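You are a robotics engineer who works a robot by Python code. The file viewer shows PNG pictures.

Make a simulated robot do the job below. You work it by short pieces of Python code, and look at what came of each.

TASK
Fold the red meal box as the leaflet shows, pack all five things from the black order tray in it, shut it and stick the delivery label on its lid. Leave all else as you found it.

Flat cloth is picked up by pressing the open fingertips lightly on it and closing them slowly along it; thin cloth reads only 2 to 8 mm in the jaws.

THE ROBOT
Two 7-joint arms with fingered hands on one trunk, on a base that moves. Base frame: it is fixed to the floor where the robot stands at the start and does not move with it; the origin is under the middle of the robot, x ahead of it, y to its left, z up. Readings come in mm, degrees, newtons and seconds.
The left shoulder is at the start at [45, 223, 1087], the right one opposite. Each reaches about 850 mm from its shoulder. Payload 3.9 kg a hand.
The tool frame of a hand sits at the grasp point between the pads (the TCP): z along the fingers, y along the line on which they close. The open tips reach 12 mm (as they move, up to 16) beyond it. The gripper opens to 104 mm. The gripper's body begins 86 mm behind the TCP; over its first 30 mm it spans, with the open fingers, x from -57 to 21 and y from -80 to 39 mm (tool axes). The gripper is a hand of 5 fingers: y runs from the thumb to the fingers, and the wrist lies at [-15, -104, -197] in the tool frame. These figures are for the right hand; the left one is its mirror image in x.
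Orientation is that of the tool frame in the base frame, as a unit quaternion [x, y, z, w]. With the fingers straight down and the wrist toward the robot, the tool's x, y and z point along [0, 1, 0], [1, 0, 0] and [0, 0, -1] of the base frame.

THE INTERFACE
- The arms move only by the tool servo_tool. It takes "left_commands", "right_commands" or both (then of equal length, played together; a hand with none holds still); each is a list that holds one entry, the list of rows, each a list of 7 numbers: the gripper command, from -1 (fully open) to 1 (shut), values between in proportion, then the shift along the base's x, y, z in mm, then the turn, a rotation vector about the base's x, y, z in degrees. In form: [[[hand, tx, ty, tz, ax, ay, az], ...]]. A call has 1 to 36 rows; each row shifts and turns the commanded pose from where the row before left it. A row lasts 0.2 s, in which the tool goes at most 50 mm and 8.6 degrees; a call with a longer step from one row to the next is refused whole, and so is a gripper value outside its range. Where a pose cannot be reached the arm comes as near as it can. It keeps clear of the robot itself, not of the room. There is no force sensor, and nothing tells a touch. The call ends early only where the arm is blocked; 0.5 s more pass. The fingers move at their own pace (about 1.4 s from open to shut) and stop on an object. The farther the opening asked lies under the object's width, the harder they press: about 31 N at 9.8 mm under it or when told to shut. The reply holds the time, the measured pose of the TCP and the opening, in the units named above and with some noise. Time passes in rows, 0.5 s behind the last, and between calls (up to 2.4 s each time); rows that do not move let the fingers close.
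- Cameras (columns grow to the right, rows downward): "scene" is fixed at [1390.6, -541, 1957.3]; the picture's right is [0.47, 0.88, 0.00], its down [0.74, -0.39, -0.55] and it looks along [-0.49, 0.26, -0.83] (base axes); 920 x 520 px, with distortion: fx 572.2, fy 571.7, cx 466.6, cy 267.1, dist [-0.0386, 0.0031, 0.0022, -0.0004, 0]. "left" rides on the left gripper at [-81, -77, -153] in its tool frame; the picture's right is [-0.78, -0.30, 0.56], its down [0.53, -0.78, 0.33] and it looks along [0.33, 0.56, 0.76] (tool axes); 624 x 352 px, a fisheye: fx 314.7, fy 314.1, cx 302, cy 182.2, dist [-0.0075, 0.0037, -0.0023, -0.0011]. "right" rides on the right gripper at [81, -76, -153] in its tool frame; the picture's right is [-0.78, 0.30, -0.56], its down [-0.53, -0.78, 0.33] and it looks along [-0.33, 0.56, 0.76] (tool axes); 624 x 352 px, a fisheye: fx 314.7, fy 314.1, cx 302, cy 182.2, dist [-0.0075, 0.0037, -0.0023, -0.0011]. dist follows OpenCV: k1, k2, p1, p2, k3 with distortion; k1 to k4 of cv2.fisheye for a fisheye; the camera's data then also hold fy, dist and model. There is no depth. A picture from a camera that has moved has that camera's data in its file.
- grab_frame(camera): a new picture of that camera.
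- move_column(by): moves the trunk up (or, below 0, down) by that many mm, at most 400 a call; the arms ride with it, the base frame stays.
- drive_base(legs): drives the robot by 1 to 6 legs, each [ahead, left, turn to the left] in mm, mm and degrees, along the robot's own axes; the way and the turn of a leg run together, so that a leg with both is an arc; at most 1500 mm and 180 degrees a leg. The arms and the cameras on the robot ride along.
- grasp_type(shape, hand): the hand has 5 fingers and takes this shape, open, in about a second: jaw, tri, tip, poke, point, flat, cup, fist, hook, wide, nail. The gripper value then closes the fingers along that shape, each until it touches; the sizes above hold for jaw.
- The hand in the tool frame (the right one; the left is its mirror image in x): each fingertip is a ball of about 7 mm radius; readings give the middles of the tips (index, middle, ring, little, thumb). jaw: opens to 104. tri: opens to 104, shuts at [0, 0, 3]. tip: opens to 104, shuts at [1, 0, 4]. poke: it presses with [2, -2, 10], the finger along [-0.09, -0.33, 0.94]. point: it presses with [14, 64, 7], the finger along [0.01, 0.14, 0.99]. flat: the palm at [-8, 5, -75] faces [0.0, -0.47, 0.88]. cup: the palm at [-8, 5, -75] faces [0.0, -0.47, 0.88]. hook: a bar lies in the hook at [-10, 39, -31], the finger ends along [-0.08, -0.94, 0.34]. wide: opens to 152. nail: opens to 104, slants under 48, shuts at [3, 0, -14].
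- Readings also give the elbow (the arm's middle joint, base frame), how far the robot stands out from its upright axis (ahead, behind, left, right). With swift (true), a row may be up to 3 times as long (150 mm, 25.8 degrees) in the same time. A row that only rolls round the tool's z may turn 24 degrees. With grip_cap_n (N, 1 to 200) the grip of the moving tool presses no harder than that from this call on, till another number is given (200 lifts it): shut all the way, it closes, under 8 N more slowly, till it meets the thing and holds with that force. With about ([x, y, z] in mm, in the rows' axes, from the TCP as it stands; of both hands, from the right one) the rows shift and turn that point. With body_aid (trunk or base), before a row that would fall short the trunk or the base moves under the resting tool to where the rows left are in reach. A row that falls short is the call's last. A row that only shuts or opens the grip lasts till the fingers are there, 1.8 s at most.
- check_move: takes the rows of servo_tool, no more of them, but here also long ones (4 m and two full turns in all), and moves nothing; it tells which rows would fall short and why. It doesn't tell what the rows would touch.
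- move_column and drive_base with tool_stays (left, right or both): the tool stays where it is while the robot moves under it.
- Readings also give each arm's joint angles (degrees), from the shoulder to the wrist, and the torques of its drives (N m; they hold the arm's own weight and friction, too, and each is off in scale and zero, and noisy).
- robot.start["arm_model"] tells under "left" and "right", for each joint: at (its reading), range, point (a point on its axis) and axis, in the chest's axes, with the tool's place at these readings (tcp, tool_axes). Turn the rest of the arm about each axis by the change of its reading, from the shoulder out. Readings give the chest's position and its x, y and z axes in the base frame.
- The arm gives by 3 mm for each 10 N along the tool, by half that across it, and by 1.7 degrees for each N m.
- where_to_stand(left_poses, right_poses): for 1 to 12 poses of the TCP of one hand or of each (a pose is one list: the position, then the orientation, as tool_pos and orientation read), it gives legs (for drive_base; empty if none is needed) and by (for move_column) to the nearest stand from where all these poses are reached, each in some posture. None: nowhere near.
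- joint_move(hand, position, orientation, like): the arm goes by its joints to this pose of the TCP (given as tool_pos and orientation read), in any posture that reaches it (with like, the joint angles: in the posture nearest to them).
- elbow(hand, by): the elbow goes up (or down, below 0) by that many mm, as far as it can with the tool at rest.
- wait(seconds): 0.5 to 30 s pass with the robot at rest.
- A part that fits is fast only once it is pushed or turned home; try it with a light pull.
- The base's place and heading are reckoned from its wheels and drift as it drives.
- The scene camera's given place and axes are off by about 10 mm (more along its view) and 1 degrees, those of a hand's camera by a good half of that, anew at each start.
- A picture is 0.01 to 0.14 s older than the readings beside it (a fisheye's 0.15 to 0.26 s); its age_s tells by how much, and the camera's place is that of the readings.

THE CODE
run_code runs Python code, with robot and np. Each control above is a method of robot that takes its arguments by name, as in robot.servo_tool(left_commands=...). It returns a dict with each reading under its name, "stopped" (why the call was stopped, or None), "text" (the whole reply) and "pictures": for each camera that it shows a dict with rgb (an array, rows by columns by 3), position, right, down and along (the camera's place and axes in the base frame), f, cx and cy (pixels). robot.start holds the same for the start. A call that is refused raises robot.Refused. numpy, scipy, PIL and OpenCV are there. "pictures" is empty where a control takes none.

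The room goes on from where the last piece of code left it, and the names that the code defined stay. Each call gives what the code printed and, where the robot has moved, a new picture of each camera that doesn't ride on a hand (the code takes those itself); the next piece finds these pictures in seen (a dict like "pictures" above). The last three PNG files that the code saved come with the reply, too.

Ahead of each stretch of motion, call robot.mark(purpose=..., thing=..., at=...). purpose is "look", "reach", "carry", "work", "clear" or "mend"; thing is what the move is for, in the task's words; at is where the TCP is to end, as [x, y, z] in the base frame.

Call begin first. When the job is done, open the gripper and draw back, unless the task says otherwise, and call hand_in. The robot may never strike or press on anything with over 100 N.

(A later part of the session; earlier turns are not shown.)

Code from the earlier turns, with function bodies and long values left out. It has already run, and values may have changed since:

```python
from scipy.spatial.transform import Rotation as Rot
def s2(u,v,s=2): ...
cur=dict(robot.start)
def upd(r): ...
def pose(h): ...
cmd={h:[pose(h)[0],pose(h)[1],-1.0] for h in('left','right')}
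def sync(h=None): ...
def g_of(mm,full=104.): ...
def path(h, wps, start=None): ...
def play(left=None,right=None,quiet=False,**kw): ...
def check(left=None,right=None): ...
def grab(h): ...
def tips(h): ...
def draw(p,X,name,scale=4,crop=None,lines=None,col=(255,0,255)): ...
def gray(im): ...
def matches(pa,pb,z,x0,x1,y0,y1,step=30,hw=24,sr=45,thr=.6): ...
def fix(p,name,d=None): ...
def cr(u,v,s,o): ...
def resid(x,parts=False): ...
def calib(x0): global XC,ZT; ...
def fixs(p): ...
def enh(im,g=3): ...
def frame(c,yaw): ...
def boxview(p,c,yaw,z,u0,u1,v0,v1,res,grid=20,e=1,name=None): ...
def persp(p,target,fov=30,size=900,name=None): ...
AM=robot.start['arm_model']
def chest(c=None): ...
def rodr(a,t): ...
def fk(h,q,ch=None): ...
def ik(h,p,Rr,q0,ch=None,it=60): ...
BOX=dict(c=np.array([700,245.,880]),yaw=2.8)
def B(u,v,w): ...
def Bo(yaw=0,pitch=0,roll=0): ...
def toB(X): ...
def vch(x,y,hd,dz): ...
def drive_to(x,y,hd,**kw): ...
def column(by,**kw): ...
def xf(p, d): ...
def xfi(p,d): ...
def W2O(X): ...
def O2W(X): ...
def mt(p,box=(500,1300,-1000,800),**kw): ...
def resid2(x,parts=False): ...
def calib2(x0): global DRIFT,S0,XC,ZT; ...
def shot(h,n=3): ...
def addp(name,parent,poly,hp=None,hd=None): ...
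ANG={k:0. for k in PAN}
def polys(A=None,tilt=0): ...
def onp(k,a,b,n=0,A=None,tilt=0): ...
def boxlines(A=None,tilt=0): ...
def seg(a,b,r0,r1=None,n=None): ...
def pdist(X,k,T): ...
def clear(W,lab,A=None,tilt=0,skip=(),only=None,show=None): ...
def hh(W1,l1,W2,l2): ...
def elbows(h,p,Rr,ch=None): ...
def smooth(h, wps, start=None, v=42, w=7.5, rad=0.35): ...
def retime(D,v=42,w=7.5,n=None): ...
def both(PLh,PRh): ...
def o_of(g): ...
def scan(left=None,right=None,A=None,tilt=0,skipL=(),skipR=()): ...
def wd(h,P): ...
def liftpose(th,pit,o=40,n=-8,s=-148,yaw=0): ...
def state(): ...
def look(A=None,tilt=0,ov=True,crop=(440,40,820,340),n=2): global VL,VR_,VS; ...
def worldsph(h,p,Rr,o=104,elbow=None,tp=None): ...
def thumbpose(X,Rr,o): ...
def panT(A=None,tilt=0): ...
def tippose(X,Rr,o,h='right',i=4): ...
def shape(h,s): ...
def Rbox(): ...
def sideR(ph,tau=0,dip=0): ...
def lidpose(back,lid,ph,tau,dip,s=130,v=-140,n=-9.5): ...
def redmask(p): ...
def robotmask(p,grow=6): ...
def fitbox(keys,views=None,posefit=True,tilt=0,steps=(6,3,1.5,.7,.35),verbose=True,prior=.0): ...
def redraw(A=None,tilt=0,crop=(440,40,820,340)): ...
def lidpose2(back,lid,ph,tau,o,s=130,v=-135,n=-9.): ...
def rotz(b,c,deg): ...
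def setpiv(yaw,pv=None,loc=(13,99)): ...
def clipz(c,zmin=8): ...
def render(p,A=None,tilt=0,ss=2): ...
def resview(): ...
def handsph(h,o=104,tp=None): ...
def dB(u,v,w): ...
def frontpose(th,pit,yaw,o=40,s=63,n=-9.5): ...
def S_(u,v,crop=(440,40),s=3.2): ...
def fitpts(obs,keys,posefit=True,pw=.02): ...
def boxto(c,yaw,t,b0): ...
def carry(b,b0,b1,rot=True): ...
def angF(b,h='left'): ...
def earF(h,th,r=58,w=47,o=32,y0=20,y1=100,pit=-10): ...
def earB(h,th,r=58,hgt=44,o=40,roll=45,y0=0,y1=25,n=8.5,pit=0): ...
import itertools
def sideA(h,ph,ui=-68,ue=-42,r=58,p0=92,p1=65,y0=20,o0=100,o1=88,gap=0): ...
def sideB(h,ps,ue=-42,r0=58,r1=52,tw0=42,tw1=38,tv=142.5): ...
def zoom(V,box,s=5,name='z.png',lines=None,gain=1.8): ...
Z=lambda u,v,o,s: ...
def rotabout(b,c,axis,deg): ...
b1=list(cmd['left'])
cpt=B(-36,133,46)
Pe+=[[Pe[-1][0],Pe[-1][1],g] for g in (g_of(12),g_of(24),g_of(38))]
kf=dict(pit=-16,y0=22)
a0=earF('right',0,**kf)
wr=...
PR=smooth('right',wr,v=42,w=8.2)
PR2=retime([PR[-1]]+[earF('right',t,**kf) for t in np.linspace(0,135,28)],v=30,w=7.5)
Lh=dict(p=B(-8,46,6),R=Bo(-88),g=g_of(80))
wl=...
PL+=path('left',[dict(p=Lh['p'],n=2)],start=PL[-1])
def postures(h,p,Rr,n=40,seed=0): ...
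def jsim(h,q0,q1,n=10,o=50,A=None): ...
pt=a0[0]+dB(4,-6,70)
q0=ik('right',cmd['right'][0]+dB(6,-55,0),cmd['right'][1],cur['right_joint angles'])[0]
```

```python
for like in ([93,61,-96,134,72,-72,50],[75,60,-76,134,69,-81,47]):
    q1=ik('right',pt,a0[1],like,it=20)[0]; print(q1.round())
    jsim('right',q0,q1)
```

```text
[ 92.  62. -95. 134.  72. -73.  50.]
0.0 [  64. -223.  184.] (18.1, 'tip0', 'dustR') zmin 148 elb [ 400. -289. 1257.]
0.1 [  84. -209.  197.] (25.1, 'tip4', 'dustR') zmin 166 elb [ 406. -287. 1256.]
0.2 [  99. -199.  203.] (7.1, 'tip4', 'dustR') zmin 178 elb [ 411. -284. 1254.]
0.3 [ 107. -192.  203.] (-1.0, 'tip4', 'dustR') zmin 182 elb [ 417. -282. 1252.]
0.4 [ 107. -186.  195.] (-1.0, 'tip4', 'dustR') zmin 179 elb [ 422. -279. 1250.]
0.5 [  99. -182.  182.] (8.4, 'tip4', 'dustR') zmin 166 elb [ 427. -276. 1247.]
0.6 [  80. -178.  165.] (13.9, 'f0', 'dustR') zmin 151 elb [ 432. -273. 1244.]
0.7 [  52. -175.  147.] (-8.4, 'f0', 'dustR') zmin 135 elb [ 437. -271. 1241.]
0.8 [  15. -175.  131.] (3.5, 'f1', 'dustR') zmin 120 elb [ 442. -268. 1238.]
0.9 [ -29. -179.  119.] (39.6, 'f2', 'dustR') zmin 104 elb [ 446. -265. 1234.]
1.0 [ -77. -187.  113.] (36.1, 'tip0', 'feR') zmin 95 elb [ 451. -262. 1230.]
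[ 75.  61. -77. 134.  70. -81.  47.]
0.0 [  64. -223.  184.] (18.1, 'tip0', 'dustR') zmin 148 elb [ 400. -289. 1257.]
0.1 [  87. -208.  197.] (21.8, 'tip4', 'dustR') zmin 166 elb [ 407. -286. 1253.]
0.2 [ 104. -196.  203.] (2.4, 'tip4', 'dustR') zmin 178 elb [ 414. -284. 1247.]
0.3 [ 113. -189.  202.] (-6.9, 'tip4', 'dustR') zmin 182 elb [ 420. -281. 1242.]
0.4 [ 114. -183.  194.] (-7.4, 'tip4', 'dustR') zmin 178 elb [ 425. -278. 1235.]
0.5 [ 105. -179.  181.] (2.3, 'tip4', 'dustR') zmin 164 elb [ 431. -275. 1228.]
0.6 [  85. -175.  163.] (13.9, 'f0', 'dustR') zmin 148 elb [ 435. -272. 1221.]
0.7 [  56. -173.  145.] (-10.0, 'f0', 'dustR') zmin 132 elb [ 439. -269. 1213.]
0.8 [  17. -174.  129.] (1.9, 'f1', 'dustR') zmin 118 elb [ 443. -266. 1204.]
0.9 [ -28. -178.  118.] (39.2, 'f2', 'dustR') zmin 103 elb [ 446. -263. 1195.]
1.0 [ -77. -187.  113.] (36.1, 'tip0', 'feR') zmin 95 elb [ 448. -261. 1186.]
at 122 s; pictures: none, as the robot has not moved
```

```python
def earF2(h,th,r=58,w=47,o=32,y0=20,y1=100,p0=-10,p1=0,roll=0):
    s=1 if h=='left' else -1; t=np.radians(th); k=th/135
    X=B(-86.5+r*np.sin(t)-8.5*np.cos(t), s*(133+r*np.cos(t)+8.5*np.sin(t)), w)
    Rr=Bo(-s*(y0+(y1-y0)*k),p0+(p1-p0)*k)*Rot.from_euler('y',s*roll,degrees=True); return [tippose(X,Rr,o,h,4),Rr,g_of(o)]
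WL,labL=worldsph('left',B(-8,46,14),Lh['R'],80)
res=[]
ths=[0,30,50,65,80,95,110,122,135]
for o,r,y0,y1,p,roll in itertools.product([20,32,50],[46,54],[0,20],[60,80,100,130],[-10,15,30],[0,-25,25]):
    m=1e9;worst=None
    for t in ths:
        b=earF2('right',t,o=o,r=r,y0=y0,y1=y1,p0=min(p,0),p1=p,roll=roll); W,lab=worldsph('right',b[0],b[1],o)
        c=clear(W,lab,{'feR':t,'beR':92},skip=[('tip4','feR'),('thumb','feR')],only=['beR','feR','front','sideR'])
        c2=clear(W[lab=='thumb'],lab[lab=='thumb'],{'feR':t},only=['feR'])
        c=min(c,(c2[0]+10,'thumb','feR'))
        if t>120: c=min(c,(hh(W,lab,WL,labL)[0]-5,'hh',''))
        if c[0]<m: m=c[0];worst=(t,c)
        if m<0: break
    res.append((m,o,r,y0,y1,p,roll,worst))
res.sort(key=lambda x:-x[0])
for x in res[:16]: print(x)
```

```text
(8.4, 32, 46, 20, 100, 30, 25, (135, (8.4, 'tip1', 'feR')))
(5.4, 32, 46, 0, 100, 30, 25, (80, (5.4, 'tip2', 'beR')))
(4.7, 32, 54, 20, 100, 30, 25, (80, (4.7, 'tip2', 'beR')))
(4.6, 50, 46, 20, 100, 30, 25, (50, (4.6, 'tip2', 'beR')))
(3.7, 20, 46, 20, 130, 30, 0, (80, (3.7, 'tip3', 'beR')))
(3.5, 20, 54, 0, 130, 30, 25, (135, (3.5, 'f0', 'front')))
(3.5, 20, 54, 20, 130, 30, 25, (135, (3.5, 'f0', 'front')))
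(3.5, 32, 46, 20, 100, 15, 25, (135, (3.5, 'f0', 'front')))
(2.5, 32, 46, 0, 100, 15, 25, (80, (2.5, 'tip2', 'beR')))
(1.9, 50, 54, 20, 100, 30, 25, (65, (1.9, 'tip2', 'beR')))
(1.6, 32, 46, 0, 80, 30, 25, (135, (1.6, 'tip1', 'feR')))
(1.6, 32, 46, 20, 80, 30, 25, (135, (1.6, 'tip1', 'feR')))
(1.1, 20, 54, 20, 100, 15, 25, (80, (1.1, 'tip2', 'beR')))
(1.1, 32, 54, 20, 100, 15, 25, (65, (1.1, 'f2', 'beR')))
(1.1, 50, 46, 0, 100, 30, 25, (65, (1.1, 'tip2', 'beR')))
(1.0, 20, 54, 20, 130, 15, 0, (80, (1.0, 'tip3', 'beR')))
at 122 s; pictures: none, as the robot has not moved
```

```python
res=[]
for o,r,y0,y1,p,roll in itertools.product([32,42],[48,54],[20,35],[100,115],[15,30],[25,35,45]):
    m=1e9;worst=None
    for t in ths:
        b=earF2('right',t,o=o,r=r,y0=y0,y1=y1,p0=0,p1=p,roll=roll); W,lab=worldsph('right',b[0],b[1],o)
        c=clear(W,lab,{'feR':t,'beR':92},skip=[('tip4','feR'),('thumb','feR')],only=['beR','feR','front','sideR'])
        c2=clear(W[lab=='thumb'],lab[lab=='thumb'],{'feR':t},only=['feR'])
        c=min(c,(c2[0]+10,'thumb','feR'))
        if t>120: c=min(c,(hh(W,lab,WL,labL)[0]-5,'hh',''))
        if c[0]<m: m=c[0];worst=(t,c)
        if m<0: break
    P=[earF2('right',t,o=o,r=r,y0=y0,y1=y1,p0=0,p1=p,roll=roll) for t in (0,45,135)]
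    res.append((m,o,r,y0,y1,p,roll,worst,wd('right',P)))
res.sort(key=lambda x:-x[0])
for x in res[:12]: print(x)
```

```text
(8.8, 32, 48, 35, 100, 30, 25, (135, (8.8, 'tip1', 'feR')), [227, 253, 362])
(8.4, 42, 48, 35, 100, 30, 25, (65, (8.4, 'tip2', 'beR')), [231, 254, 360])
(8.2, 32, 48, 20, 100, 30, 35, (135, (8.2, 'f0', 'front')), [246, 237, 342])
(8.2, 32, 48, 35, 100, 30, 35, (135, (8.2, 'f0', 'front')), [226, 239, 342])
(8.0, 32, 54, 20, 100, 30, 35, (135, (8.0, 'thumb', 'front')), [244, 240, 345])
(8.0, 32, 54, 35, 100, 30, 35, (135, (8.0, 'thumb', 'front')), [224, 243, 345])
(7.9, 32, 48, 20, 100, 30, 25, (65, (7.9, 'tip2', 'beR')), [238, 245, 362])
(7.6, 32, 54, 35, 115, 30, 25, (135, (7.6, 'f0', 'front')), [226, 263, 406])
(7.3, 42, 48, 20, 100, 30, 35, (135, (7.3, 'thumb', 'front')), [251, 240, 339])
(7.3, 42, 48, 35, 100, 30, 35, (135, (7.3, 'thumb', 'front')), [230, 241, 339])
(6.5, 42, 54, 35, 115, 30, 25, (135, (6.5, 'f0', 'front')), [230, 264, 403])
(5.2, 32, 54, 35, 100, 30, 25, (65, (5.2, 'tip2', 'beR')), [226, 257, 365])
at 122 s; pictures: none, as the robot has not moved
```

```python
ANG['back']=86
kb=dict(o=56,y0=0,y1=22,roll=35,r=58,pit=-18,hgt=46)
b0=earB('right',0,**{**kb,'n':19})
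wr=[dict(p=cmd['right'][0]+dB(14,-50,-12),R=Bo(0,-3,57),r=20),dict(p=b0[0]+dB(8,-48,52),R=Bo(0,-15,39),g=b0[2],r=22),dict(p=b0[0],R=b0[1])]
PR=smooth('right',wr,v=32,w=7)
scan(left=PL,right=PR); print(wd('right',PR))
PR2=retime([PR[-1]]+[earB('right',t,**kb) for t in np.linspace(0,135,28)],v=17)
tt=list(np.linspace(0,135,len(PR2)+1)[1:]-3)
scan(left=[PL[-1]],right=PR2,A=[{'beR':t} for t in tt],skipL=['base'],skipR=[('tip0','beR'),('f0','beR'),('tip1','beR'),('f1','beR'),('tip2','beR'),('f2','beR')]); print(wd('right',PR2))
print(check(left=PL,right=PR+PR2))
```

```text
0 l [-34, 132, 78] (19.3, 'tip0', 'feL') tab 67 r [66, -196, 177] (3.7, 'tip0', 'dustR') tab 142 hh (268.1, 'f2', 'tip4')
1 l [-29, 116, 104] (14.5, 'tip4', 'inL') tab 93 r [73, -221, 164] (19.2, 'tip0', 'dustR') tab 131 hh (270.6, 'f2', 'tip4')
2 l [-20, 82, 104] (11.7, 'tip4', 'inL') tab 93 r [77, -232, 144] (31.9, 'tip0', 'dustR') tab 113 hh (247.8, 'f2', 'tip4')
3 l [-13, 57, 85] (21.5, 'thumb', 'inL') tab 76 r [81, -242, 124] (47.8, 'tip0', 'dustR') tab 94 hh (232.5, 'f2', 'tip4')
4 l [-10, 50, 51] (17.6, 'thumb', 'inL') tab 42 r [83, -242, 99] (34.0, 'tip0', 'beR') tab 68 hh (226.4, 'f2', 'tip4')
5 l [-8, 46, 17] (3.5, 'tip1', 'base') tab 7 r [80, -223, 76] (13.7, 'tip0', 'beR') tab 45 hh (203.5, 'f2', 'tip0')
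6 l [-8, 46, 12] (-2.0, 'tip1', 'base') tab 2 r [76, -203, 54] (11.0, 'tip0', 'beR') tab 24 hh (182.7, 'f1', 'tip4')
7 l [-8, 46, 6] (-7.5, 'tip1', 'base') tab -4 r [76, -203, 54] (11.0, 'tip0', 'beR') tab 24 hh (182.9, 'f1', 'tip4')
[413, 433, 450, 465, 476, 473, 470]
0 l [-8, 46, 6] (14.0, 'thumb', 'inL') tab -4 r [61, -203, 55] (22.2, 'tip2', 'sideR') tab 25 hh (177.8, 'f2', 'tip0')
1 l [-8, 46, 6] (14.0, 'thumb', 'inL') tab -4 r [45, -201, 56] (21.9, 'tip2', 'inR') tab 26 hh (171.7, 'f2', 'tip0')
2 l [-8, 46, 6] (14.0, 'thumb', 'inL') tab -4 r [30, -194, 57] (22.9, 'tip2', 'sideR') tab 27 hh (163.2, 'f2', 'tip0')
3 l [-8, 46, 6] (14.0, 'thumb', 'inL') tab -4 r [18, -185, 58] (23.8, 'tip2', 'sideR') tab 28 hh (152.7, 'f2', 'tip0')
4 l [-8, 46, 6] (14.0, 'thumb', 'inL') tab -4 r [8, -172, 59] (24.5, 'tip2', 'sideR') tab 28 hh (140.4, 'f2', 'tip0')
5 l [-8, 46, 6] (14.0, 'thumb', 'inL') tab -4 r [1, -158, 59] (24.9, 'tip2', 'sideR') tab 29 hh (126.8, 'f1', 'tip0')
6 l [-8, 46, 6] (14.0, 'thumb', 'inL') tab -4 r [-3, -143, 60] (25.2, 'tip2', 'sideR') tab 29 hh (112.3, 'f1', 'tip0')
7 l [-8, 46, 6] (14.0, 'thumb', 'inL') tab -4 r [-3, -127, 60] (25.1, 'tip2', 'sideR') tab 29 hh (97.2, 'f0', 'tip4')
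8 l [-8, 46, 6] (14.0, 'thumb', 'inL') tab -4 r [1, -111, 59] (23.6, 'f0', 'dustR') tab 29 hh (80.1, 'f0', 'tip4')
9 l [-8, 46, 6] (14.0, 'thumb', 'inL') tab -4 r [8, -97, 59] (18.0, 'f0', 'back') tab 28 hh (63.5, 'f0', 'tip4')
[454, 432, 411, 391, 373, 357, 346, 338, 335, 337]
right hand would fall short: row 9, 10, 11, 12, 13, 14, 15, 17 (row 9: joint 3, 7 at its end (1 is at the shoulder); short by 17.0 mm and 3.0 degrees; another posture of the arm reaches the last pose; with body_aid the robot looks for a place from which the rows are in reach)
left fingertips at the last pose, as now bent (base frame): [[618.0, 273.0, 883.0], [635.0, 275.0, 883.0], [651.0, 277.0, 887.0], [666.0, 277.0, 900.0], [616.0, 326.0, 884.0]]
right fingertips at the last pose, as now bent (base frame): [[687.0, 162.0, 929.0], [683.0, 148.0, 920.0], [681.0, 133.0, 913.0], [681.0, 114.0, 914.0], [617.0, 162.0, 945.0]]
at 122 s; pictures: scene
```

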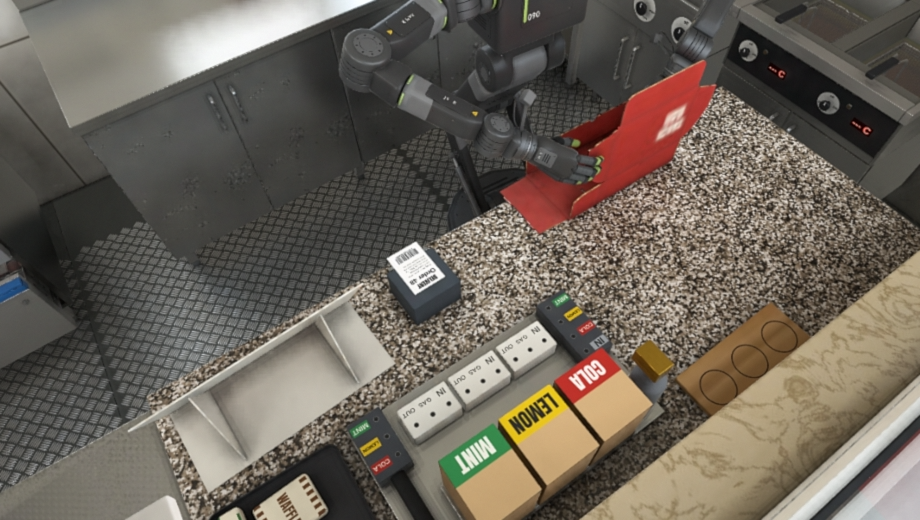

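```python
pa=cmd['right'][0]+dB(10,-62,-8); Ra=cmd['right'][1]
q0=ik('right',pa,Ra,cur['right_joint angles'],it=15)[0]; print(q0.round())
pb=b0[0]+dB(6,-48,48)
for like in ([70,60,-90,100,50,-30,110],[95,65,-115,100,50,-15,110],[50,55,-70,100,50,-45,110]):
    q1=ik('right',pb,b0[1],like,it=15)[0]; print(q1.round())
    jsim('right',q0,q1,n=6,o=56)
```

```text
[ 103.   71. -123.  101.   -7.   25.  159.]
[ 83.  61. -93.  88. 115. -51.  17.]
0.0 [  68. -230.  176.] (24.5, 'tip0', 'dustR') zmin 140 elb [ 400. -290. 1244.]
0.17 [ 130. -253.  197.] (43.9, 'tip4', 'dustR') zmin 169 elb [ 410. -286. 1240.]
0.33 [ 172. -286.  192.] (86.8, 'tip4', 'dustR') zmin 171 elb [ 420. -281. 1235.]
0.5 [ 187. -312.  164.] (115.3, 'thumb', 'dustR') zmin 147 elb [ 429. -276. 1228.]
0.67 [ 172. -316.  126.] (110.0, 'tip4', 'beR') zmin 107 elb [ 438. -270. 1221.]
0.83 [ 134. -292.  100.] (75.5, 'tip4', 'beR') zmin 76 elb [ 446. -265. 1213.]
1.0 [  82. -251.  102.] (38.4, 'tip0', 'beR') zmin 72 elb [ 453. -259. 1204.]
[  99.   59. -116.   88.  128.  -43.   11.]
0.0 [  68. -230.  176.] (24.5, 'tip0', 'dustR') zmin 140 elb [ 400. -290. 1244.]
0.17 [ 125. -252.  193.] (43.3, 'tip4', 'dustR') zmin 164 elb [ 411. -285. 1245.]
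0.33 [ 165. -284.  184.] (81.7, 'tip4', 'dustR') zmin 162 elb [ 421. -280. 1246.]
0.5 [ 178. -310.  154.] (109.6, 'thumb', 'dustR') zmin 136 elb [ 432. -274. 1246.]
0.67 [ 163. -314.  119.] (102.5, 'tip4', 'beR') zmin 99 elb [ 442. -267. 1247.]
0.83 [ 127. -292.   96.] (74.4, 'tip4', 'beR') zmin 72 elb [ 452. -260. 1247.]
1.0 [  82. -251.  102.] (38.4, 'tip0', 'beR') zmin 72 elb [ 462. -253. 1246.]
[ 67.  59. -69.  88. 104. -59.  21.]
0.0 [  68. -230.  176.] (24.5, 'tip0', 'dustR') zmin 140 elb [ 400. -290. 1244.]
0.17 [ 135. -249.  202.] (41.6, 'tip4', 'dustR') zmin 175 elb [ 412. -285. 1235.]
0.33 [ 182. -281.  201.] (87.8, 'thumb', 'dustR') zmin 181 elb [ 423. -279. 1223.]
0.5 [ 199. -307.  173.] (114.6, 'thumb', 'dustR') zmin 157 elb [ 432. -273. 1210.]
0.67 [ 183. -311.  133.] (113.4, 'thumb', 'dustR') zmin 115 elb [ 439. -268. 1194.]
0.83 [ 140. -288.  103.] (73.8, 'tip4', 'beR') zmin 79 elb [ 444. -262. 1177.]
1.0 [  82. -251.  102.] (38.4, 'tip0', 'beR') zmin 72 elb [ 447. -256. 1159.]
at 122 s; pictures: none, as the robot has not moved
```

```python
def okmove(**k):
    t=check(**k); return 'every row is in reach' in t, t.split('\n')[0][:110]
res=[]
for y0,y1,roll,pit in itertools.product([10,25,40],[45,65],[45,60],[0,15]):
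    kb=dict(o=50,y0=y0,y1=y1,roll=roll,r=56,pit=pit,hgt=52)
    b0=earB('right',0,**{**kb,'n':19})
    wr=[dict(p=cmd['right'][0]+dB(14,-52,-12),r=20),dict(p=b0[0]+dB(8,-50,45),R=b0[1],g=b0[2],r=22),dict(p=b0[0],R=b0[1])]
    PR=smooth('right',wr,v=32,w=7.5); PR2=retime([PR[-1]]+[earB('right',t,**kb) for t in np.linspace(0,135,28)],v=17)
    m=(1e9,)
    for t in [0,30,60,90,115,135]:
        b=earB('right',t,**kb); W,lab=worldsph('right',b[0],b[1],50)
        m=min(m,clear(W,lab,{'beR':t},skip=[('tip0','beR'),('f0','beR'),('tip1','beR'),('f1','beR'),('tip2','beR'),('f2','beR')],only=['beR','dustR','lid','sideR','inR','feR','back'])+(t,))
    print(y0,y1,roll,pit,m,okmove(right=PR+PR2))
```

```text
10 45 45 0 (15.1, 'tip3', 'beR', 0) (True, 'every row is in reach')
10 45 45 15 (1.2, 'palm', 'feR', 115) (True, 'every row is in reach')
10 45 60 0 (-11.7, 'palm', 'feR', 115) (True, 'every row is in reach')
10 45 60 15 (-15.2, 'palm', 'feR', 90) (True, 'every row is in reach')
10 65 45 0 (11.0, 'palm', 'feR', 115) (True, 'every row is in reach')
10 65 45 15 (0.8, 'palm', 'feR', 90) (True, 'every row is in reach')
10 65 60 0 (-13.3, 'palm', 'feR', 115) (True, 'every row is in reach')
10 65 60 15 (-14.5, 'palm', 'feR', 90) (True, 'every row is in reach')
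25 45 45 0 (13.7, 'tip3', 'beR', 0) (True, 'every row is in reach')
25 45 45 15 (0.8, 'palm', 'feR', 115) (True, 'every row is in reach')
25 45 60 0 (-12.1, 'palm', 'feR', 115) (True, 'every row is in reach')
25 45 60 15 (-12.9, 'palm', 'feR', 90) (True, 'every row is in reach')
25 65 45 0 (10.3, 'palm', 'feR', 115) (True, 'every row is in reach')
25 65 45 15 (-0.3, 'palm', 'feR', 90) (True, 'every row is in reach')
25 65 60 0 (-14.3, 'palm', 'feR', 90) (True, 'every row is in reach')
25 65 60 15 (-15.4, 'palm', 'feR', 90) (True, 'every row is in reach')
40 45 45 0 (14.1, 'tip3', 'beR', 30) (True, 'every row is in reach')
40 45 45 15 (0.4, 'palm', 'feR', 115) (True, 'every row is in reach')
40 45 60 0 (-11.7, 'palm', 'feR', 115) (True, 'every row is in reach')
40 45 60 15 (-15.2, 'palm', 'feR', 60) (True, 'every row is in reach')
40 65 45 0 (9.7, 'palm', 'feR', 115) (True, 'every row is in reach')
40 65 45 15 (-1.2, 'palm', 'feR', 90) (True, 'every row is in reach')
40 65 60 0 (-12.4, 'palm', 'feR', 115) (True, 'every row is in reach')
40 65 60 15 (-15.2, 'palm', 'feR', 90) (True, 'every row is in reach')
at 122 s; pictures: scene
```

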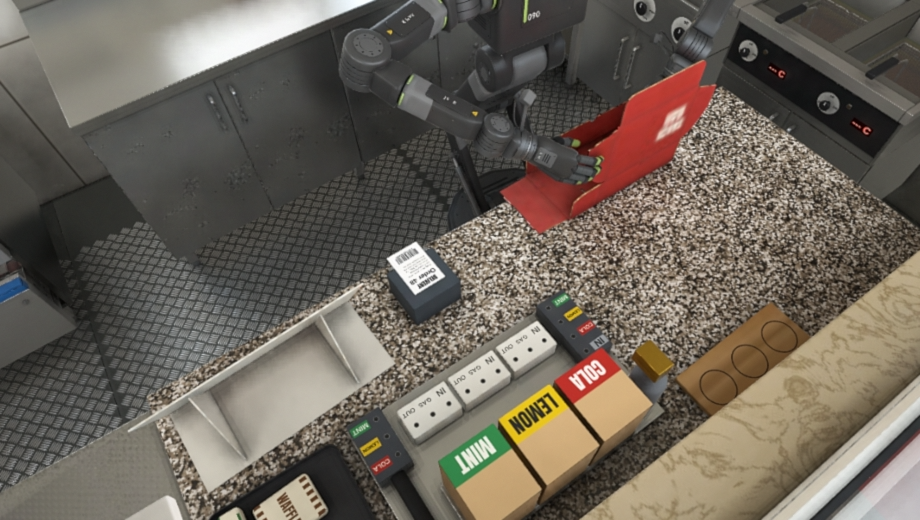

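```python
kb=dict(o=50,y0=10,y1=45,roll=45,r=56,pit=0,hgt=52)
b0=earB('right',0,**{**kb,'n':19})
wr=[dict(p=cmd['right'][0]+dB(14,-52,-12),r=20),dict(p=b0[0]+dB(8,-50,45),R=b0[1],g=b0[2],r=22),dict(p=b0[0],R=b0[1])]
PR=smooth('right',wr,v=32,w=7.5); PR2=retime([PR[-1]]+[earB('right',t,**kb) for t in np.linspace(0,135,28)],v=17)
def toFront(kf,start):
    a0=earF2('right',0,**kf); a0[0]=a0[0]+dB(-9,0,0); c1=earB('right',110,**kb)
    w=[dict(p=c1[0]+[0,0,20],R=c1[1],r=12),dict(p=B(-25,-165,118),R=Rot.concatenate([c1[1],a0[1]]).mean(),r=25),dict(p=a0[0]+dB(-2,0,58),R=a0[1],g=a0[2],r=18),dict(p=a0[0])]
    Pa=smooth('right',w,start=start,v=40,w=8)
    Pb=retime([Pa[-1]]+[earF2('right',t,**kf) for t in np.linspace(0,135,28)],v=17,w=7.5)
    return Pa,Pb
res=[]
for o,r,y0,y1,p0,p1,roll in itertools.product([32,60],[50],[35,55,80],[100],[0,20,40],[30,45],[0,25]):
    kf=dict(o=o,r=r,y0=y0,y1=y1,p0=p0,p1=p1,roll=roll); m=(1e9,)
    for t in ths:
        b=earF2('right',t,**kf); W,lab=worldsph('right',b[0],b[1],o)
        c=clear(W,lab,{'feR':t,'beR':92},skip=[('tip4','feR'),('thumb','feR')],only=['beR','feR','front','sideR','inR'])
        c2=clear(W[lab=='thumb'],lab[lab=='thumb'],{'feR':t},only=['feR'])
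        c=min(c,(c2[0]+12,'thumb','feR'))
        if t>120: c=min(c,(hh(W,lab,WL,labL)[0]-5,'hh',''))
        m=min(m,c+(t,))
        if m[0]<3: break
    if m[0]>=3: res.append((m,kf))
res.sort(key=lambda x:-x[0][0])
for m,kf in res[:12]:
    Pa,Pb=toFront(kf,PR2[-1]); print(m,kf,min(wd('right',Pa+Pb)),okmove(right=PR+PR2+Pa+Pb))
```

```text
(16.1, 'thumb', 'feR', 135) {'o': 60, 'r': 50, 'y0': 35, 'y1': 100, 'p0': 40, 'p1': 45, 'roll': 25} 184 (False, 'right hand would fall short: row 20, 21, 22, 23, 24, 25, 26, 27, 28 (row 20: joint 4 at its end (1 is at the s')
(15.6, 'thumb', 'feR', 0) {'o': 60, 'r': 50, 'y0': 55, 'y1': 100, 'p0': 40, 'p1': 45, 'roll': 25} 213 (False, 'right hand would fall short: row 22, 23, 24, 25, 26, 27, 28 (row 22: joint 4 at its end (1 is at the shoulder)')
(14.9, 'thumb', 'feR', 0) {'o': 60, 'r': 50, 'y0': 35, 'y1': 100, 'p0': 20, 'p1': 45, 'roll': 25} 178 (False, 'right hand would fall short: row 20, 21, 22, 23, 24, 25, 26, 27, 28, 29 (row 20: joint 4 at its end (1 is at t')
(14.9, 'thumb', 'feR', 0) {'o': 60, 'r': 50, 'y0': 35, 'y1': 100, 'p0': 40, 'p1': 30, 'roll': 0} 223 (False, 'right hand would fall short: row 22, 23, 24, 25 (row 22: joint 4 at its end (1 is at the shoulder); short by 1')
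(14.9, 'thumb', 'feR', 0) {'o': 60, 'r': 50, 'y0': 35, 'y1': 100, 'p0': 40, 'p1': 45, 'roll': 0} 223 (False, 'right hand would fall short: row 22, 23, 24, 25 (row 22: joint 4 at its end (1 is at the shoulder); short by 1')
(14.7, 'thumb', 'feR', 0) {'o': 60, 'r': 50, 'y0': 55, 'y1': 100, 'p0': 20, 'p1': 45, 'roll': 25} 194 (False, 'right hand would fall short: row 22, 23, 24, 25, 26, 27, 28, 29 (row 22: joint 4 at its end (1 is at the shoul')
(13.6, 'thumb', 'feR', 0) {'o': 60, 'r': 50, 'y0': 55, 'y1': 100, 'p0': 40, 'p1': 30, 'roll': 0} 254 (False, 'right hand would fall short: row 27, 28, 29, 30, 31, 32, 33, 34, 35, 36 (row 27: joint 7 at its end (1 is at t')
(13.6, 'thumb', 'feR', 0) {'o': 60, 'r': 50, 'y0': 55, 'y1': 100, 'p0': 40, 'p1': 45, 'roll': 0} 254 (False, 'right hand would fall short: row 27, 28, 29, 30, 31, 32, 33, 34, 35, 36 (row 27: joint 7 at its end (1 is at t')
(12.5, 'thumb', 'feR', 0) {'o': 60, 'r': 50, 'y0': 55, 'y1': 100, 'p0': 20, 'p1': 30, 'roll': 0} 255 (True, 'every row is in reach')
(12.5, 'thumb', 'feR', 0) {'o': 60, 'r': 50, 'y0': 55, 'y1': 100, 'p0': 20, 'p1': 45, 'roll': 0} 255 (True, 'every row is in reach')
(10.5, 'tip2', 'beR', 50) {'o': 60, 'r': 50, 'y0': 35, 'y1': 100, 'p0': 20, 'p1': 45, 'roll': 0} 221 (False, 'right hand would fall short: row 23, 24, 25, 26 (row 23: joint 4 at its end (1 is at the shoulder); short by 1')
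(10.2, 'thumb', 'front', 135) {'o': 60, 'r': 50, 'y0': 35, 'y1': 100, 'p0': 20, 'p1': 30, 'roll': 25} 178 (False, 'right hand would fall short: row 20, 21, 22, 23, 24, 25, 26, 27, 28, 29 (row 20: joint 4 at its end (1 is at t')
at 122 s; pictures: scene
```

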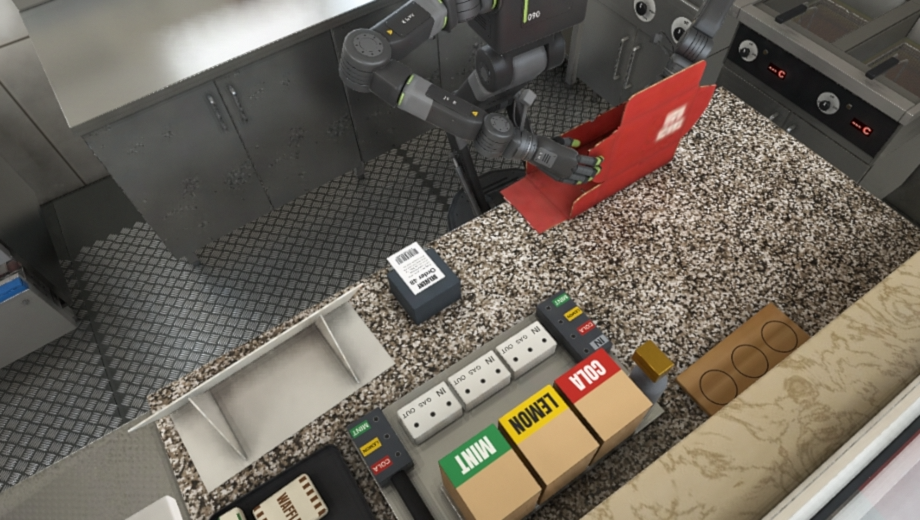

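```python
kf=dict(o=60,r=50,y0=55,y1=100,p0=20,p1=42,roll=0)
scan(right=PR)
robot.mark(purpose='reach',thing='right back ear of the red meal box (left hand presses its base)',at=PR[-1][0].round().tolist())
play(left=PL,right=PR)
look()
print(toB(pose('left')[0]))
```

```text
0 r [65, -195, 178] (2.9, 'tip0', 'dustR') tab 142 hh (279.7, 'f2', 'tip4')
1 r [73, -219, 165] (18.6, 'tip0', 'dustR') tab 130 hh (299.2, 'f2', 'tip4')
2 r [77, -228, 141] (32.2, 'tip0', 'dustR') tab 109 hh (300.9, 'f2', 'tip4')
3 r [81, -234, 116] (47.5, 'tip1', 'beR') tab 88 hh (302.1, 'f2', 'tip4')
4 r [83, -230, 89] (31.3, 'tip1', 'beR') tab 64 hh (295.9, 'f2', 'tip4')
5 r [80, -210, 69] (13.7, 'tip1', 'beR') tab 44 hh (275.9, 'f2', 'tip4')
6 r [76, -189, 50] (9.0, 'tip2', 'beR') tab 25 hh (256.3, 'f2', 'tip4')
left [620.7 297.5 893.9] err [ 0.8 -2.4  7.7] ang [-0.3 -0.8  0.4] open 78.6 jaw q [100.2, 32.7, -129.4, 108.4, -75.6, 18.9, 155.1]
right [732.2  73.9 928.3] err [ 1.8 -2.  -2.2] ang [ 0.4  0.2 -0.1] open 49.8 jaw q [92.9, 60.9, -126.3, 108.4, 0.3, -11.1, 145.7]
t 124.7 base [243.5, 230.7, 2.7] trunk [-341.0, 50.0] chest [213.4, 228.8, 1228.7]
[-7.5 43.6 13.7]
at 125 s; pictures: scene, l.png, r.png, s.png
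```

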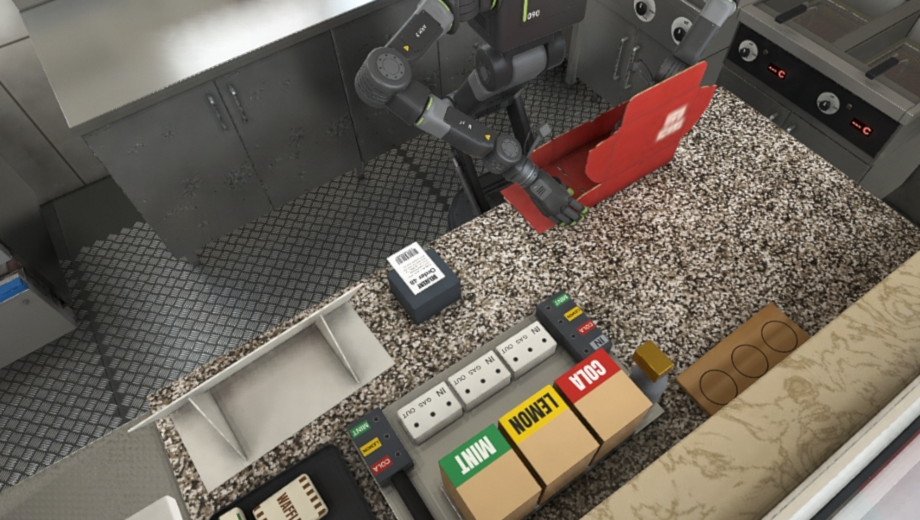

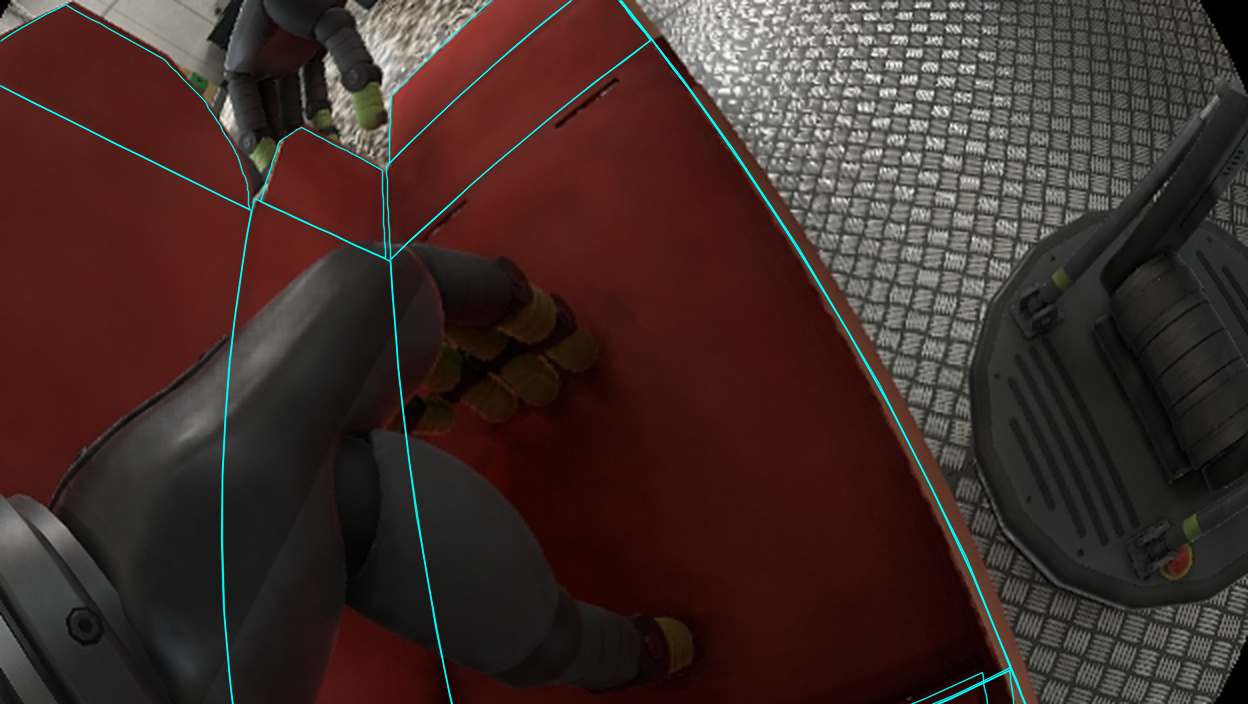

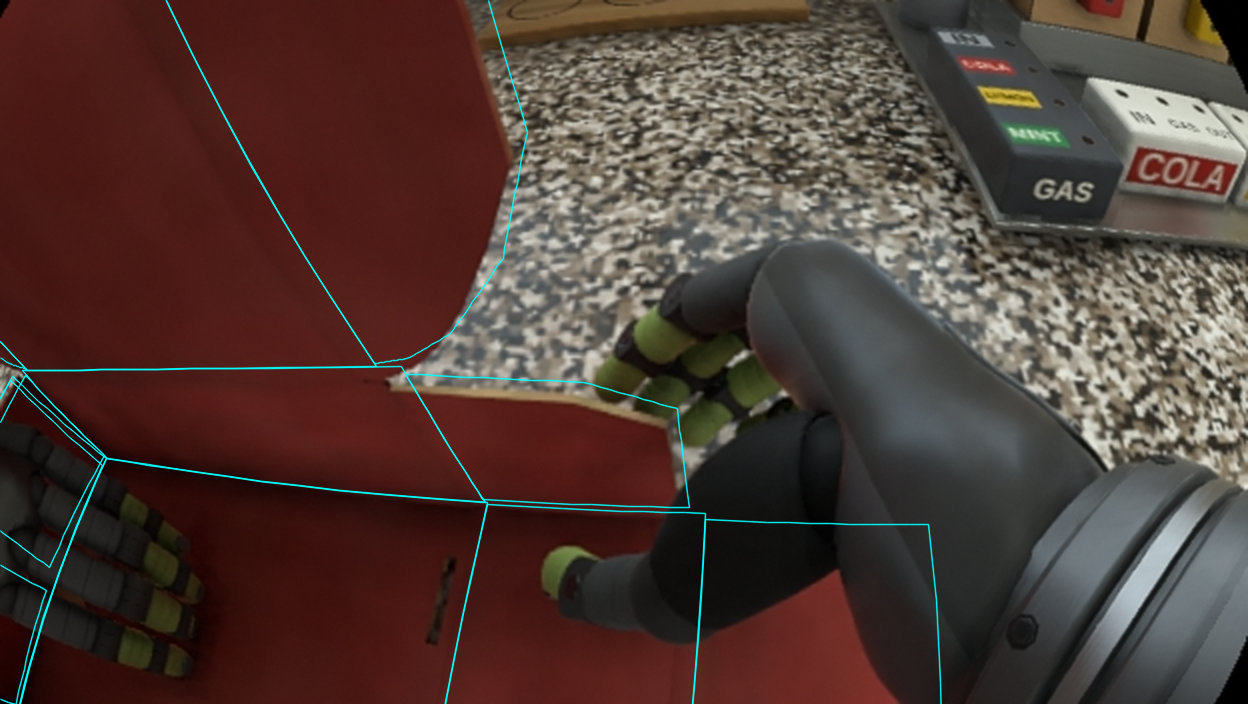

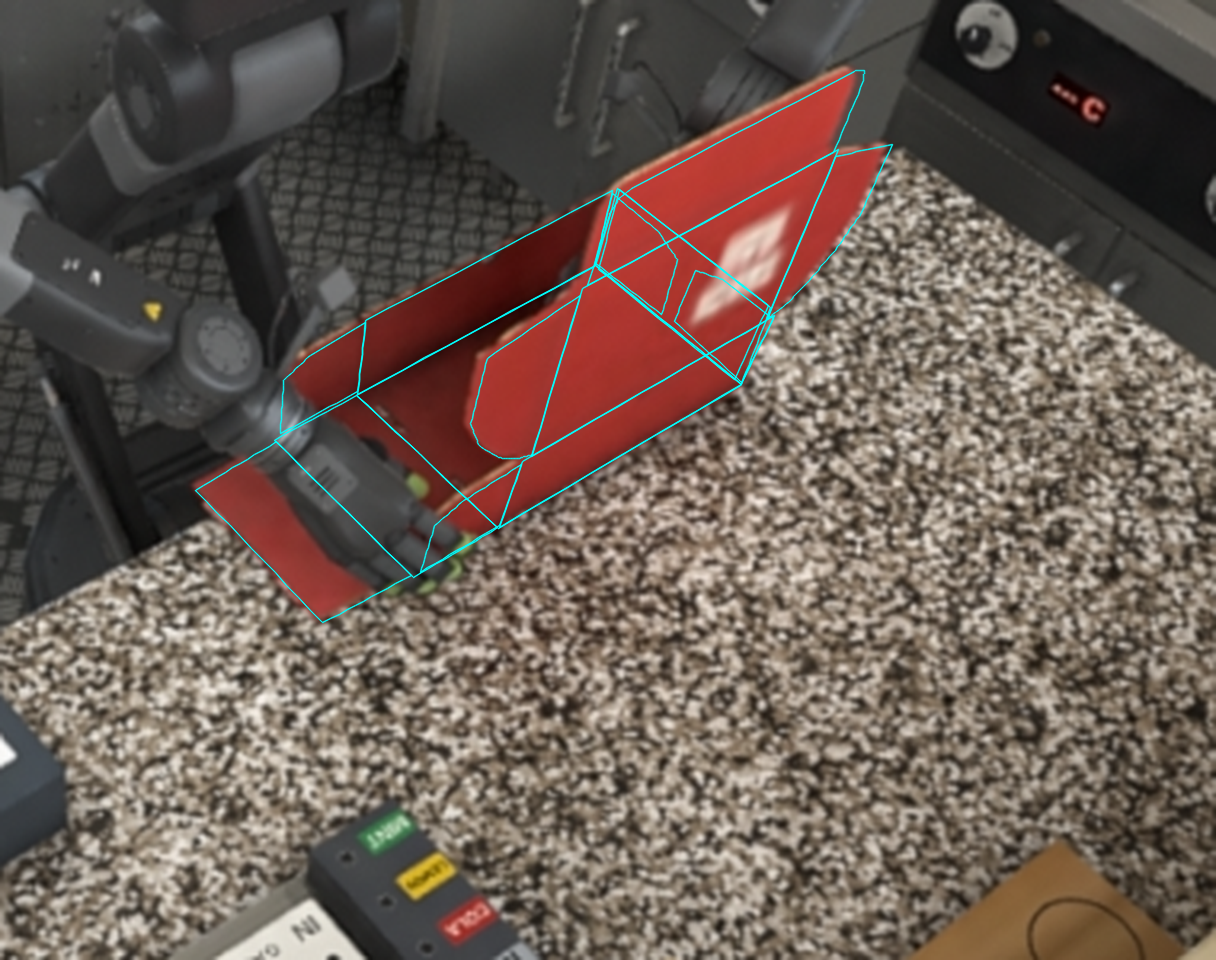

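```python
BOXL=dict(c=BOX['c'].copy(),yaw=BOX['yaw'])
fitpts([(VR_,'back',(165,-132),s2(392,387)),(VR_,'beR',(149,-212),s2(668,427)),(VR_,'base',(63,-126,1.5),s2(448,558)),(VR_,'base',(28,-126,1.5),s2(433,643)),(VR_,'dustR',(243,-194),s2(513,160)),(VS,'inR',(80,-301),S_(323,622)),(VS,'inR',(-80,-301),S_(194,485))],['back','dustR'],True)
redraw()
PR2=retime([cmd['right']]+[earB('right',t,**kb) for t in np.linspace(0,135,28)],v=17)
Pa,Pb=toFront(kf,PR2[-1]); print(okmove(right=PR2+Pa+Pb))
scan(right=Pa,A=[{'beR':120},{'beR':100},{'beR':95}])
```

```text
rms 0.49 c [632.  257.3 880.2] yaw 6.2 {'back': 89.4, 'dustR': 2.5}
(True, 'every row is in reach')
0 r [2, -106, 72] (9.7, 'tip0', 'beR') tab 48 hh (58.1, 'f0', 'tip4')
1 r [-3, -118, 81] (3.6, 'tip0', 'beR') tab 60 hh (75.1, 'f0', 'tip4')
2 r [-7, -127, 89] (13.0, 'tip0', 'beR') tab 70 hh (90.4, 'f0', 'tip4')
3 r [-12, -137, 96] (24.4, 'tip0', 'beR') tab 81 hh (106.0, 'f0', 'tip4')
4 r [-17, -147, 104] (31.7, 'thumb', 'feR') tab 88 hh (121.8, 'f0', 'tip4')
5 r [-22, -155, 110] (31.6, 'thumb', 'feR') tab 93 hh (134.5, 'f1', 'tip0')
6 r [-29, -159, 115] (29.3, 'thumb', 'feR') tab 96 hh (137.5, 'f1', 'tip0')
7 r [-37, -161, 117] (25.2, 'tip4', 'feR') tab 99 hh (137.8, 'f1', 'tip0')
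8 r [-47, -161, 119] (21.3, 'tip4', 'feR') tab 101 hh (135.7, 'f0', 'tip0')
9 r [-57, -160, 119] (18.8, 'tip4', 'feR') tab 103 hh (132.2, 'f0', 'tip0')
10 r [-67, -158, 120] (19.1, 'tip4', 'feR') tab 106 hh (129.8, 'f0', 'tip0')
11 r [-77, -156, 118] (20.3, 'tip4', 'feR') tab 109 hh (128.1, 'f0', 'tip0')
12 r [-85, -154, 102] (11.5, 'tip4', 'feR') tab 97 hh (120.0, 'f0', 'tip0')
13 r [-84, -154, 62] (8.1, 'tip4', 'feR') tab 66 hh (106.8, 'f0', 'tip0')
at 125 s; pictures: scene, l.png, r.png, s.png
```

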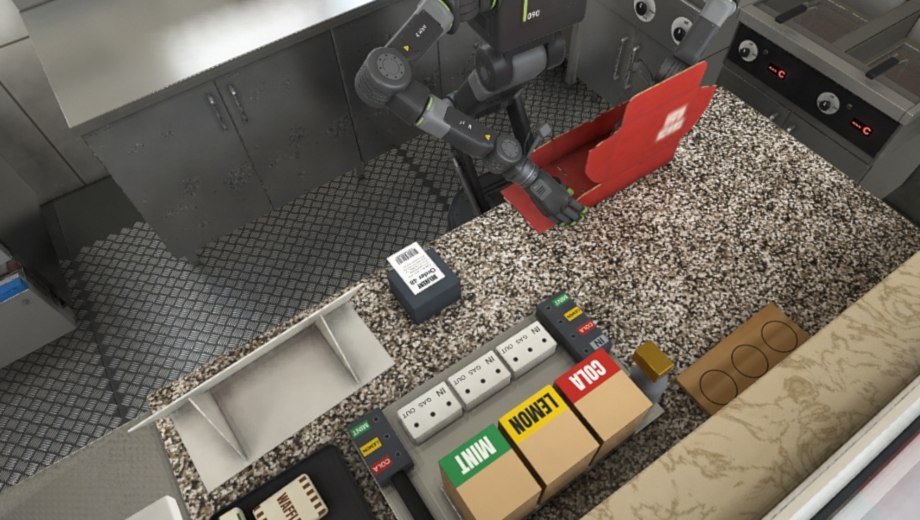

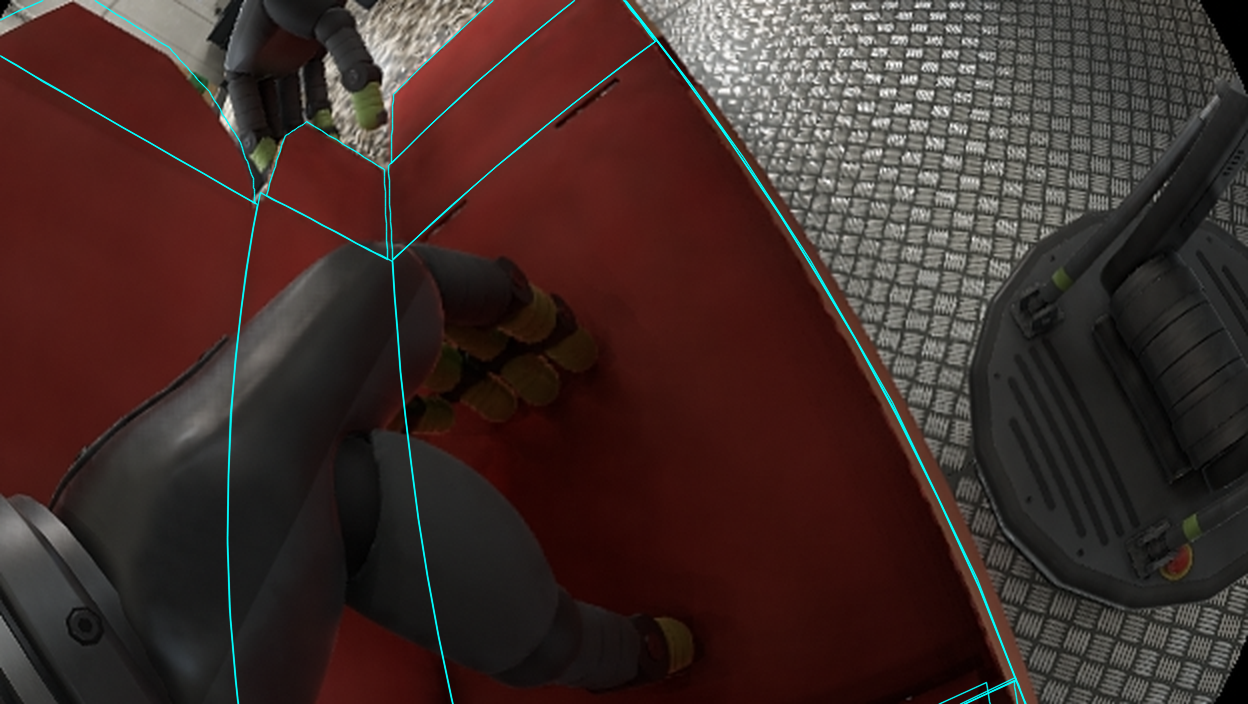

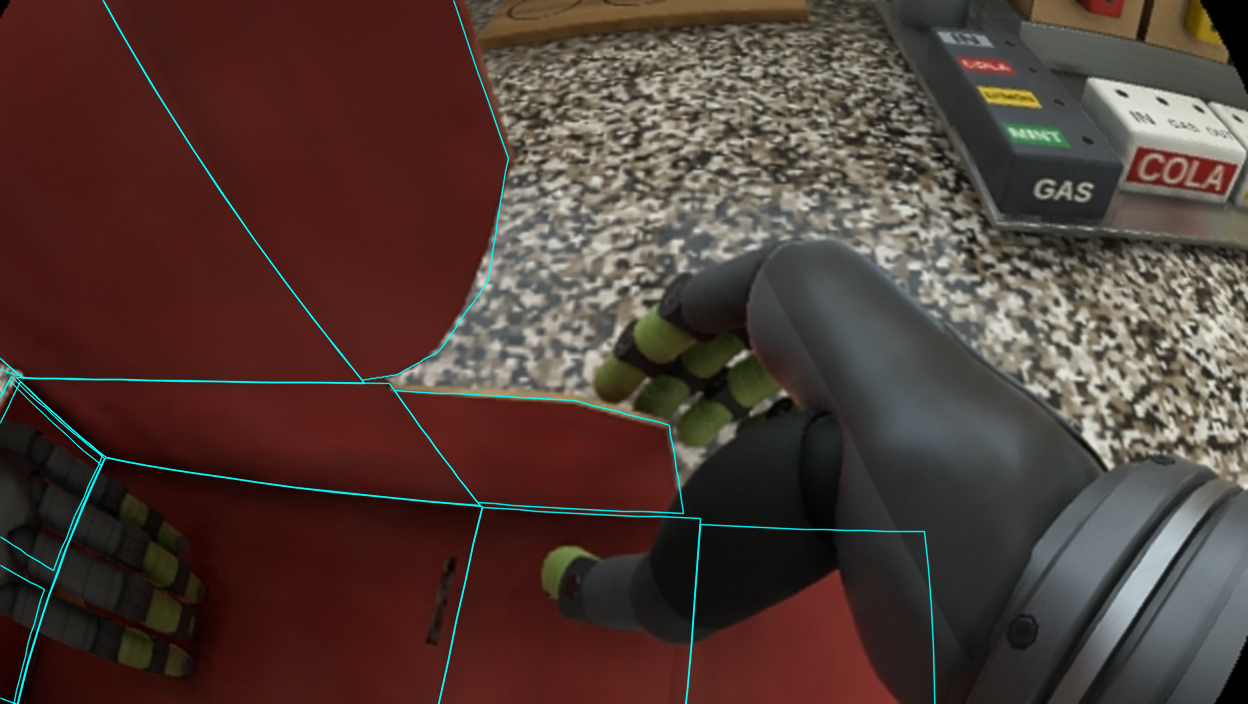

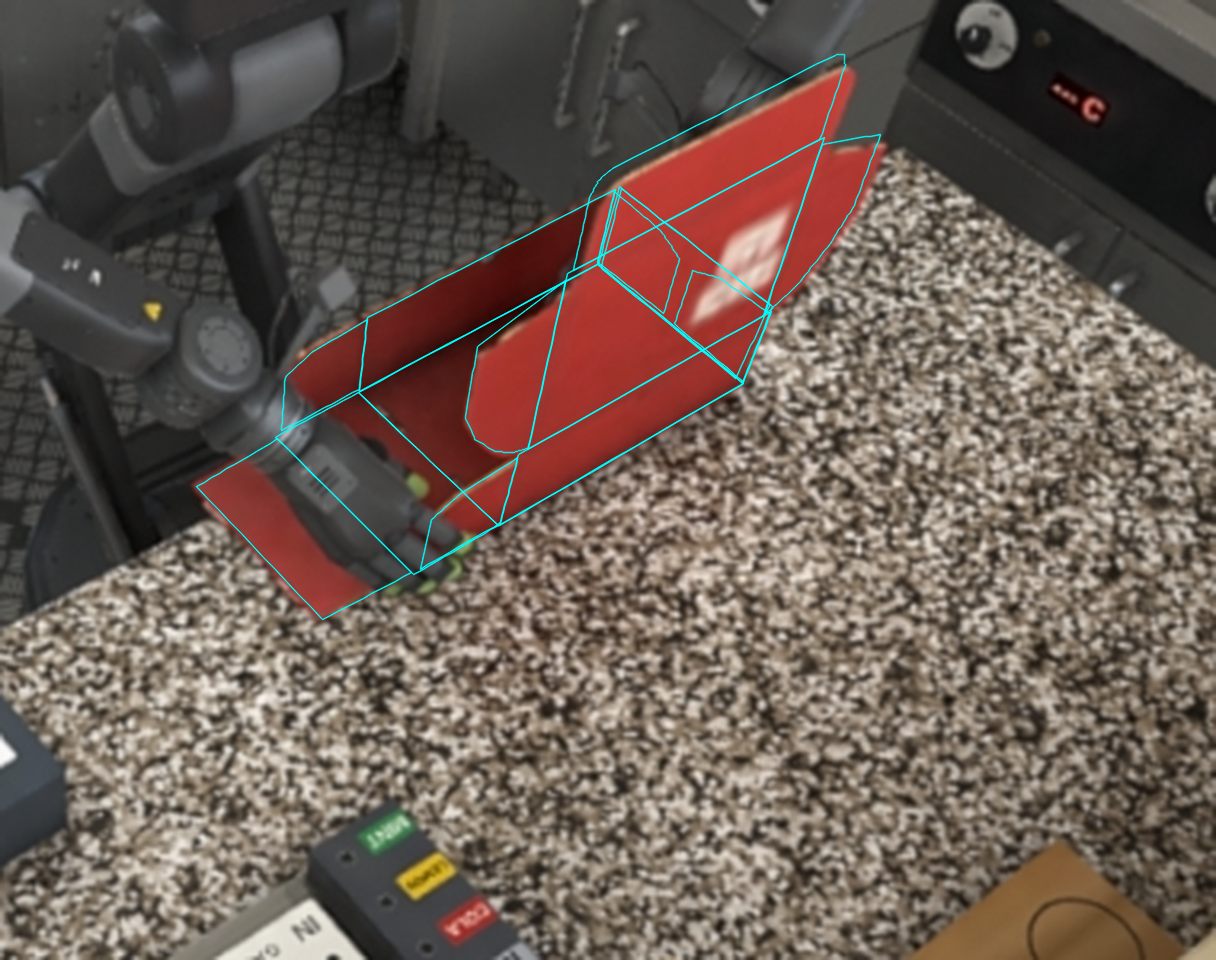

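```python
ANG.update(back=88,lid=0.5,dustR=4)
PR2=retime([cmd['right']]+[earB('right',t,**kb) for t in np.linspace(0,134,28)],v=17)
robot.mark(purpose='work',thing='right back ear of the red meal box',at=PR2[-1][0].round().tolist())
play(right=PR2)
look({'beR':134})
```

```text
left [620.4 297.9 894.3] err [ 0.5 -2.   8.1] ang [-0.4 -0.6  0.2] open 82.6 jaw q [99.9, 33.1, -128.5, 108.2, -74.5, 19.8, 153.8]
right [655.4 174.5 931.7] err [ 0.  -3.4 -1.8] ang [ 0.4 -0.1  0.1] open 49.2 jaw q [62.1, 40.4, -99.1, 131.6, -0.4, -89.1, 155.1]
t 128.0 base [243.5, 230.7, 2.7] trunk [-341.0, 50.0] chest [213.8, 228.8, 1227.0]
at 128 s; pictures: scene, l.png, r.png, s.png
```

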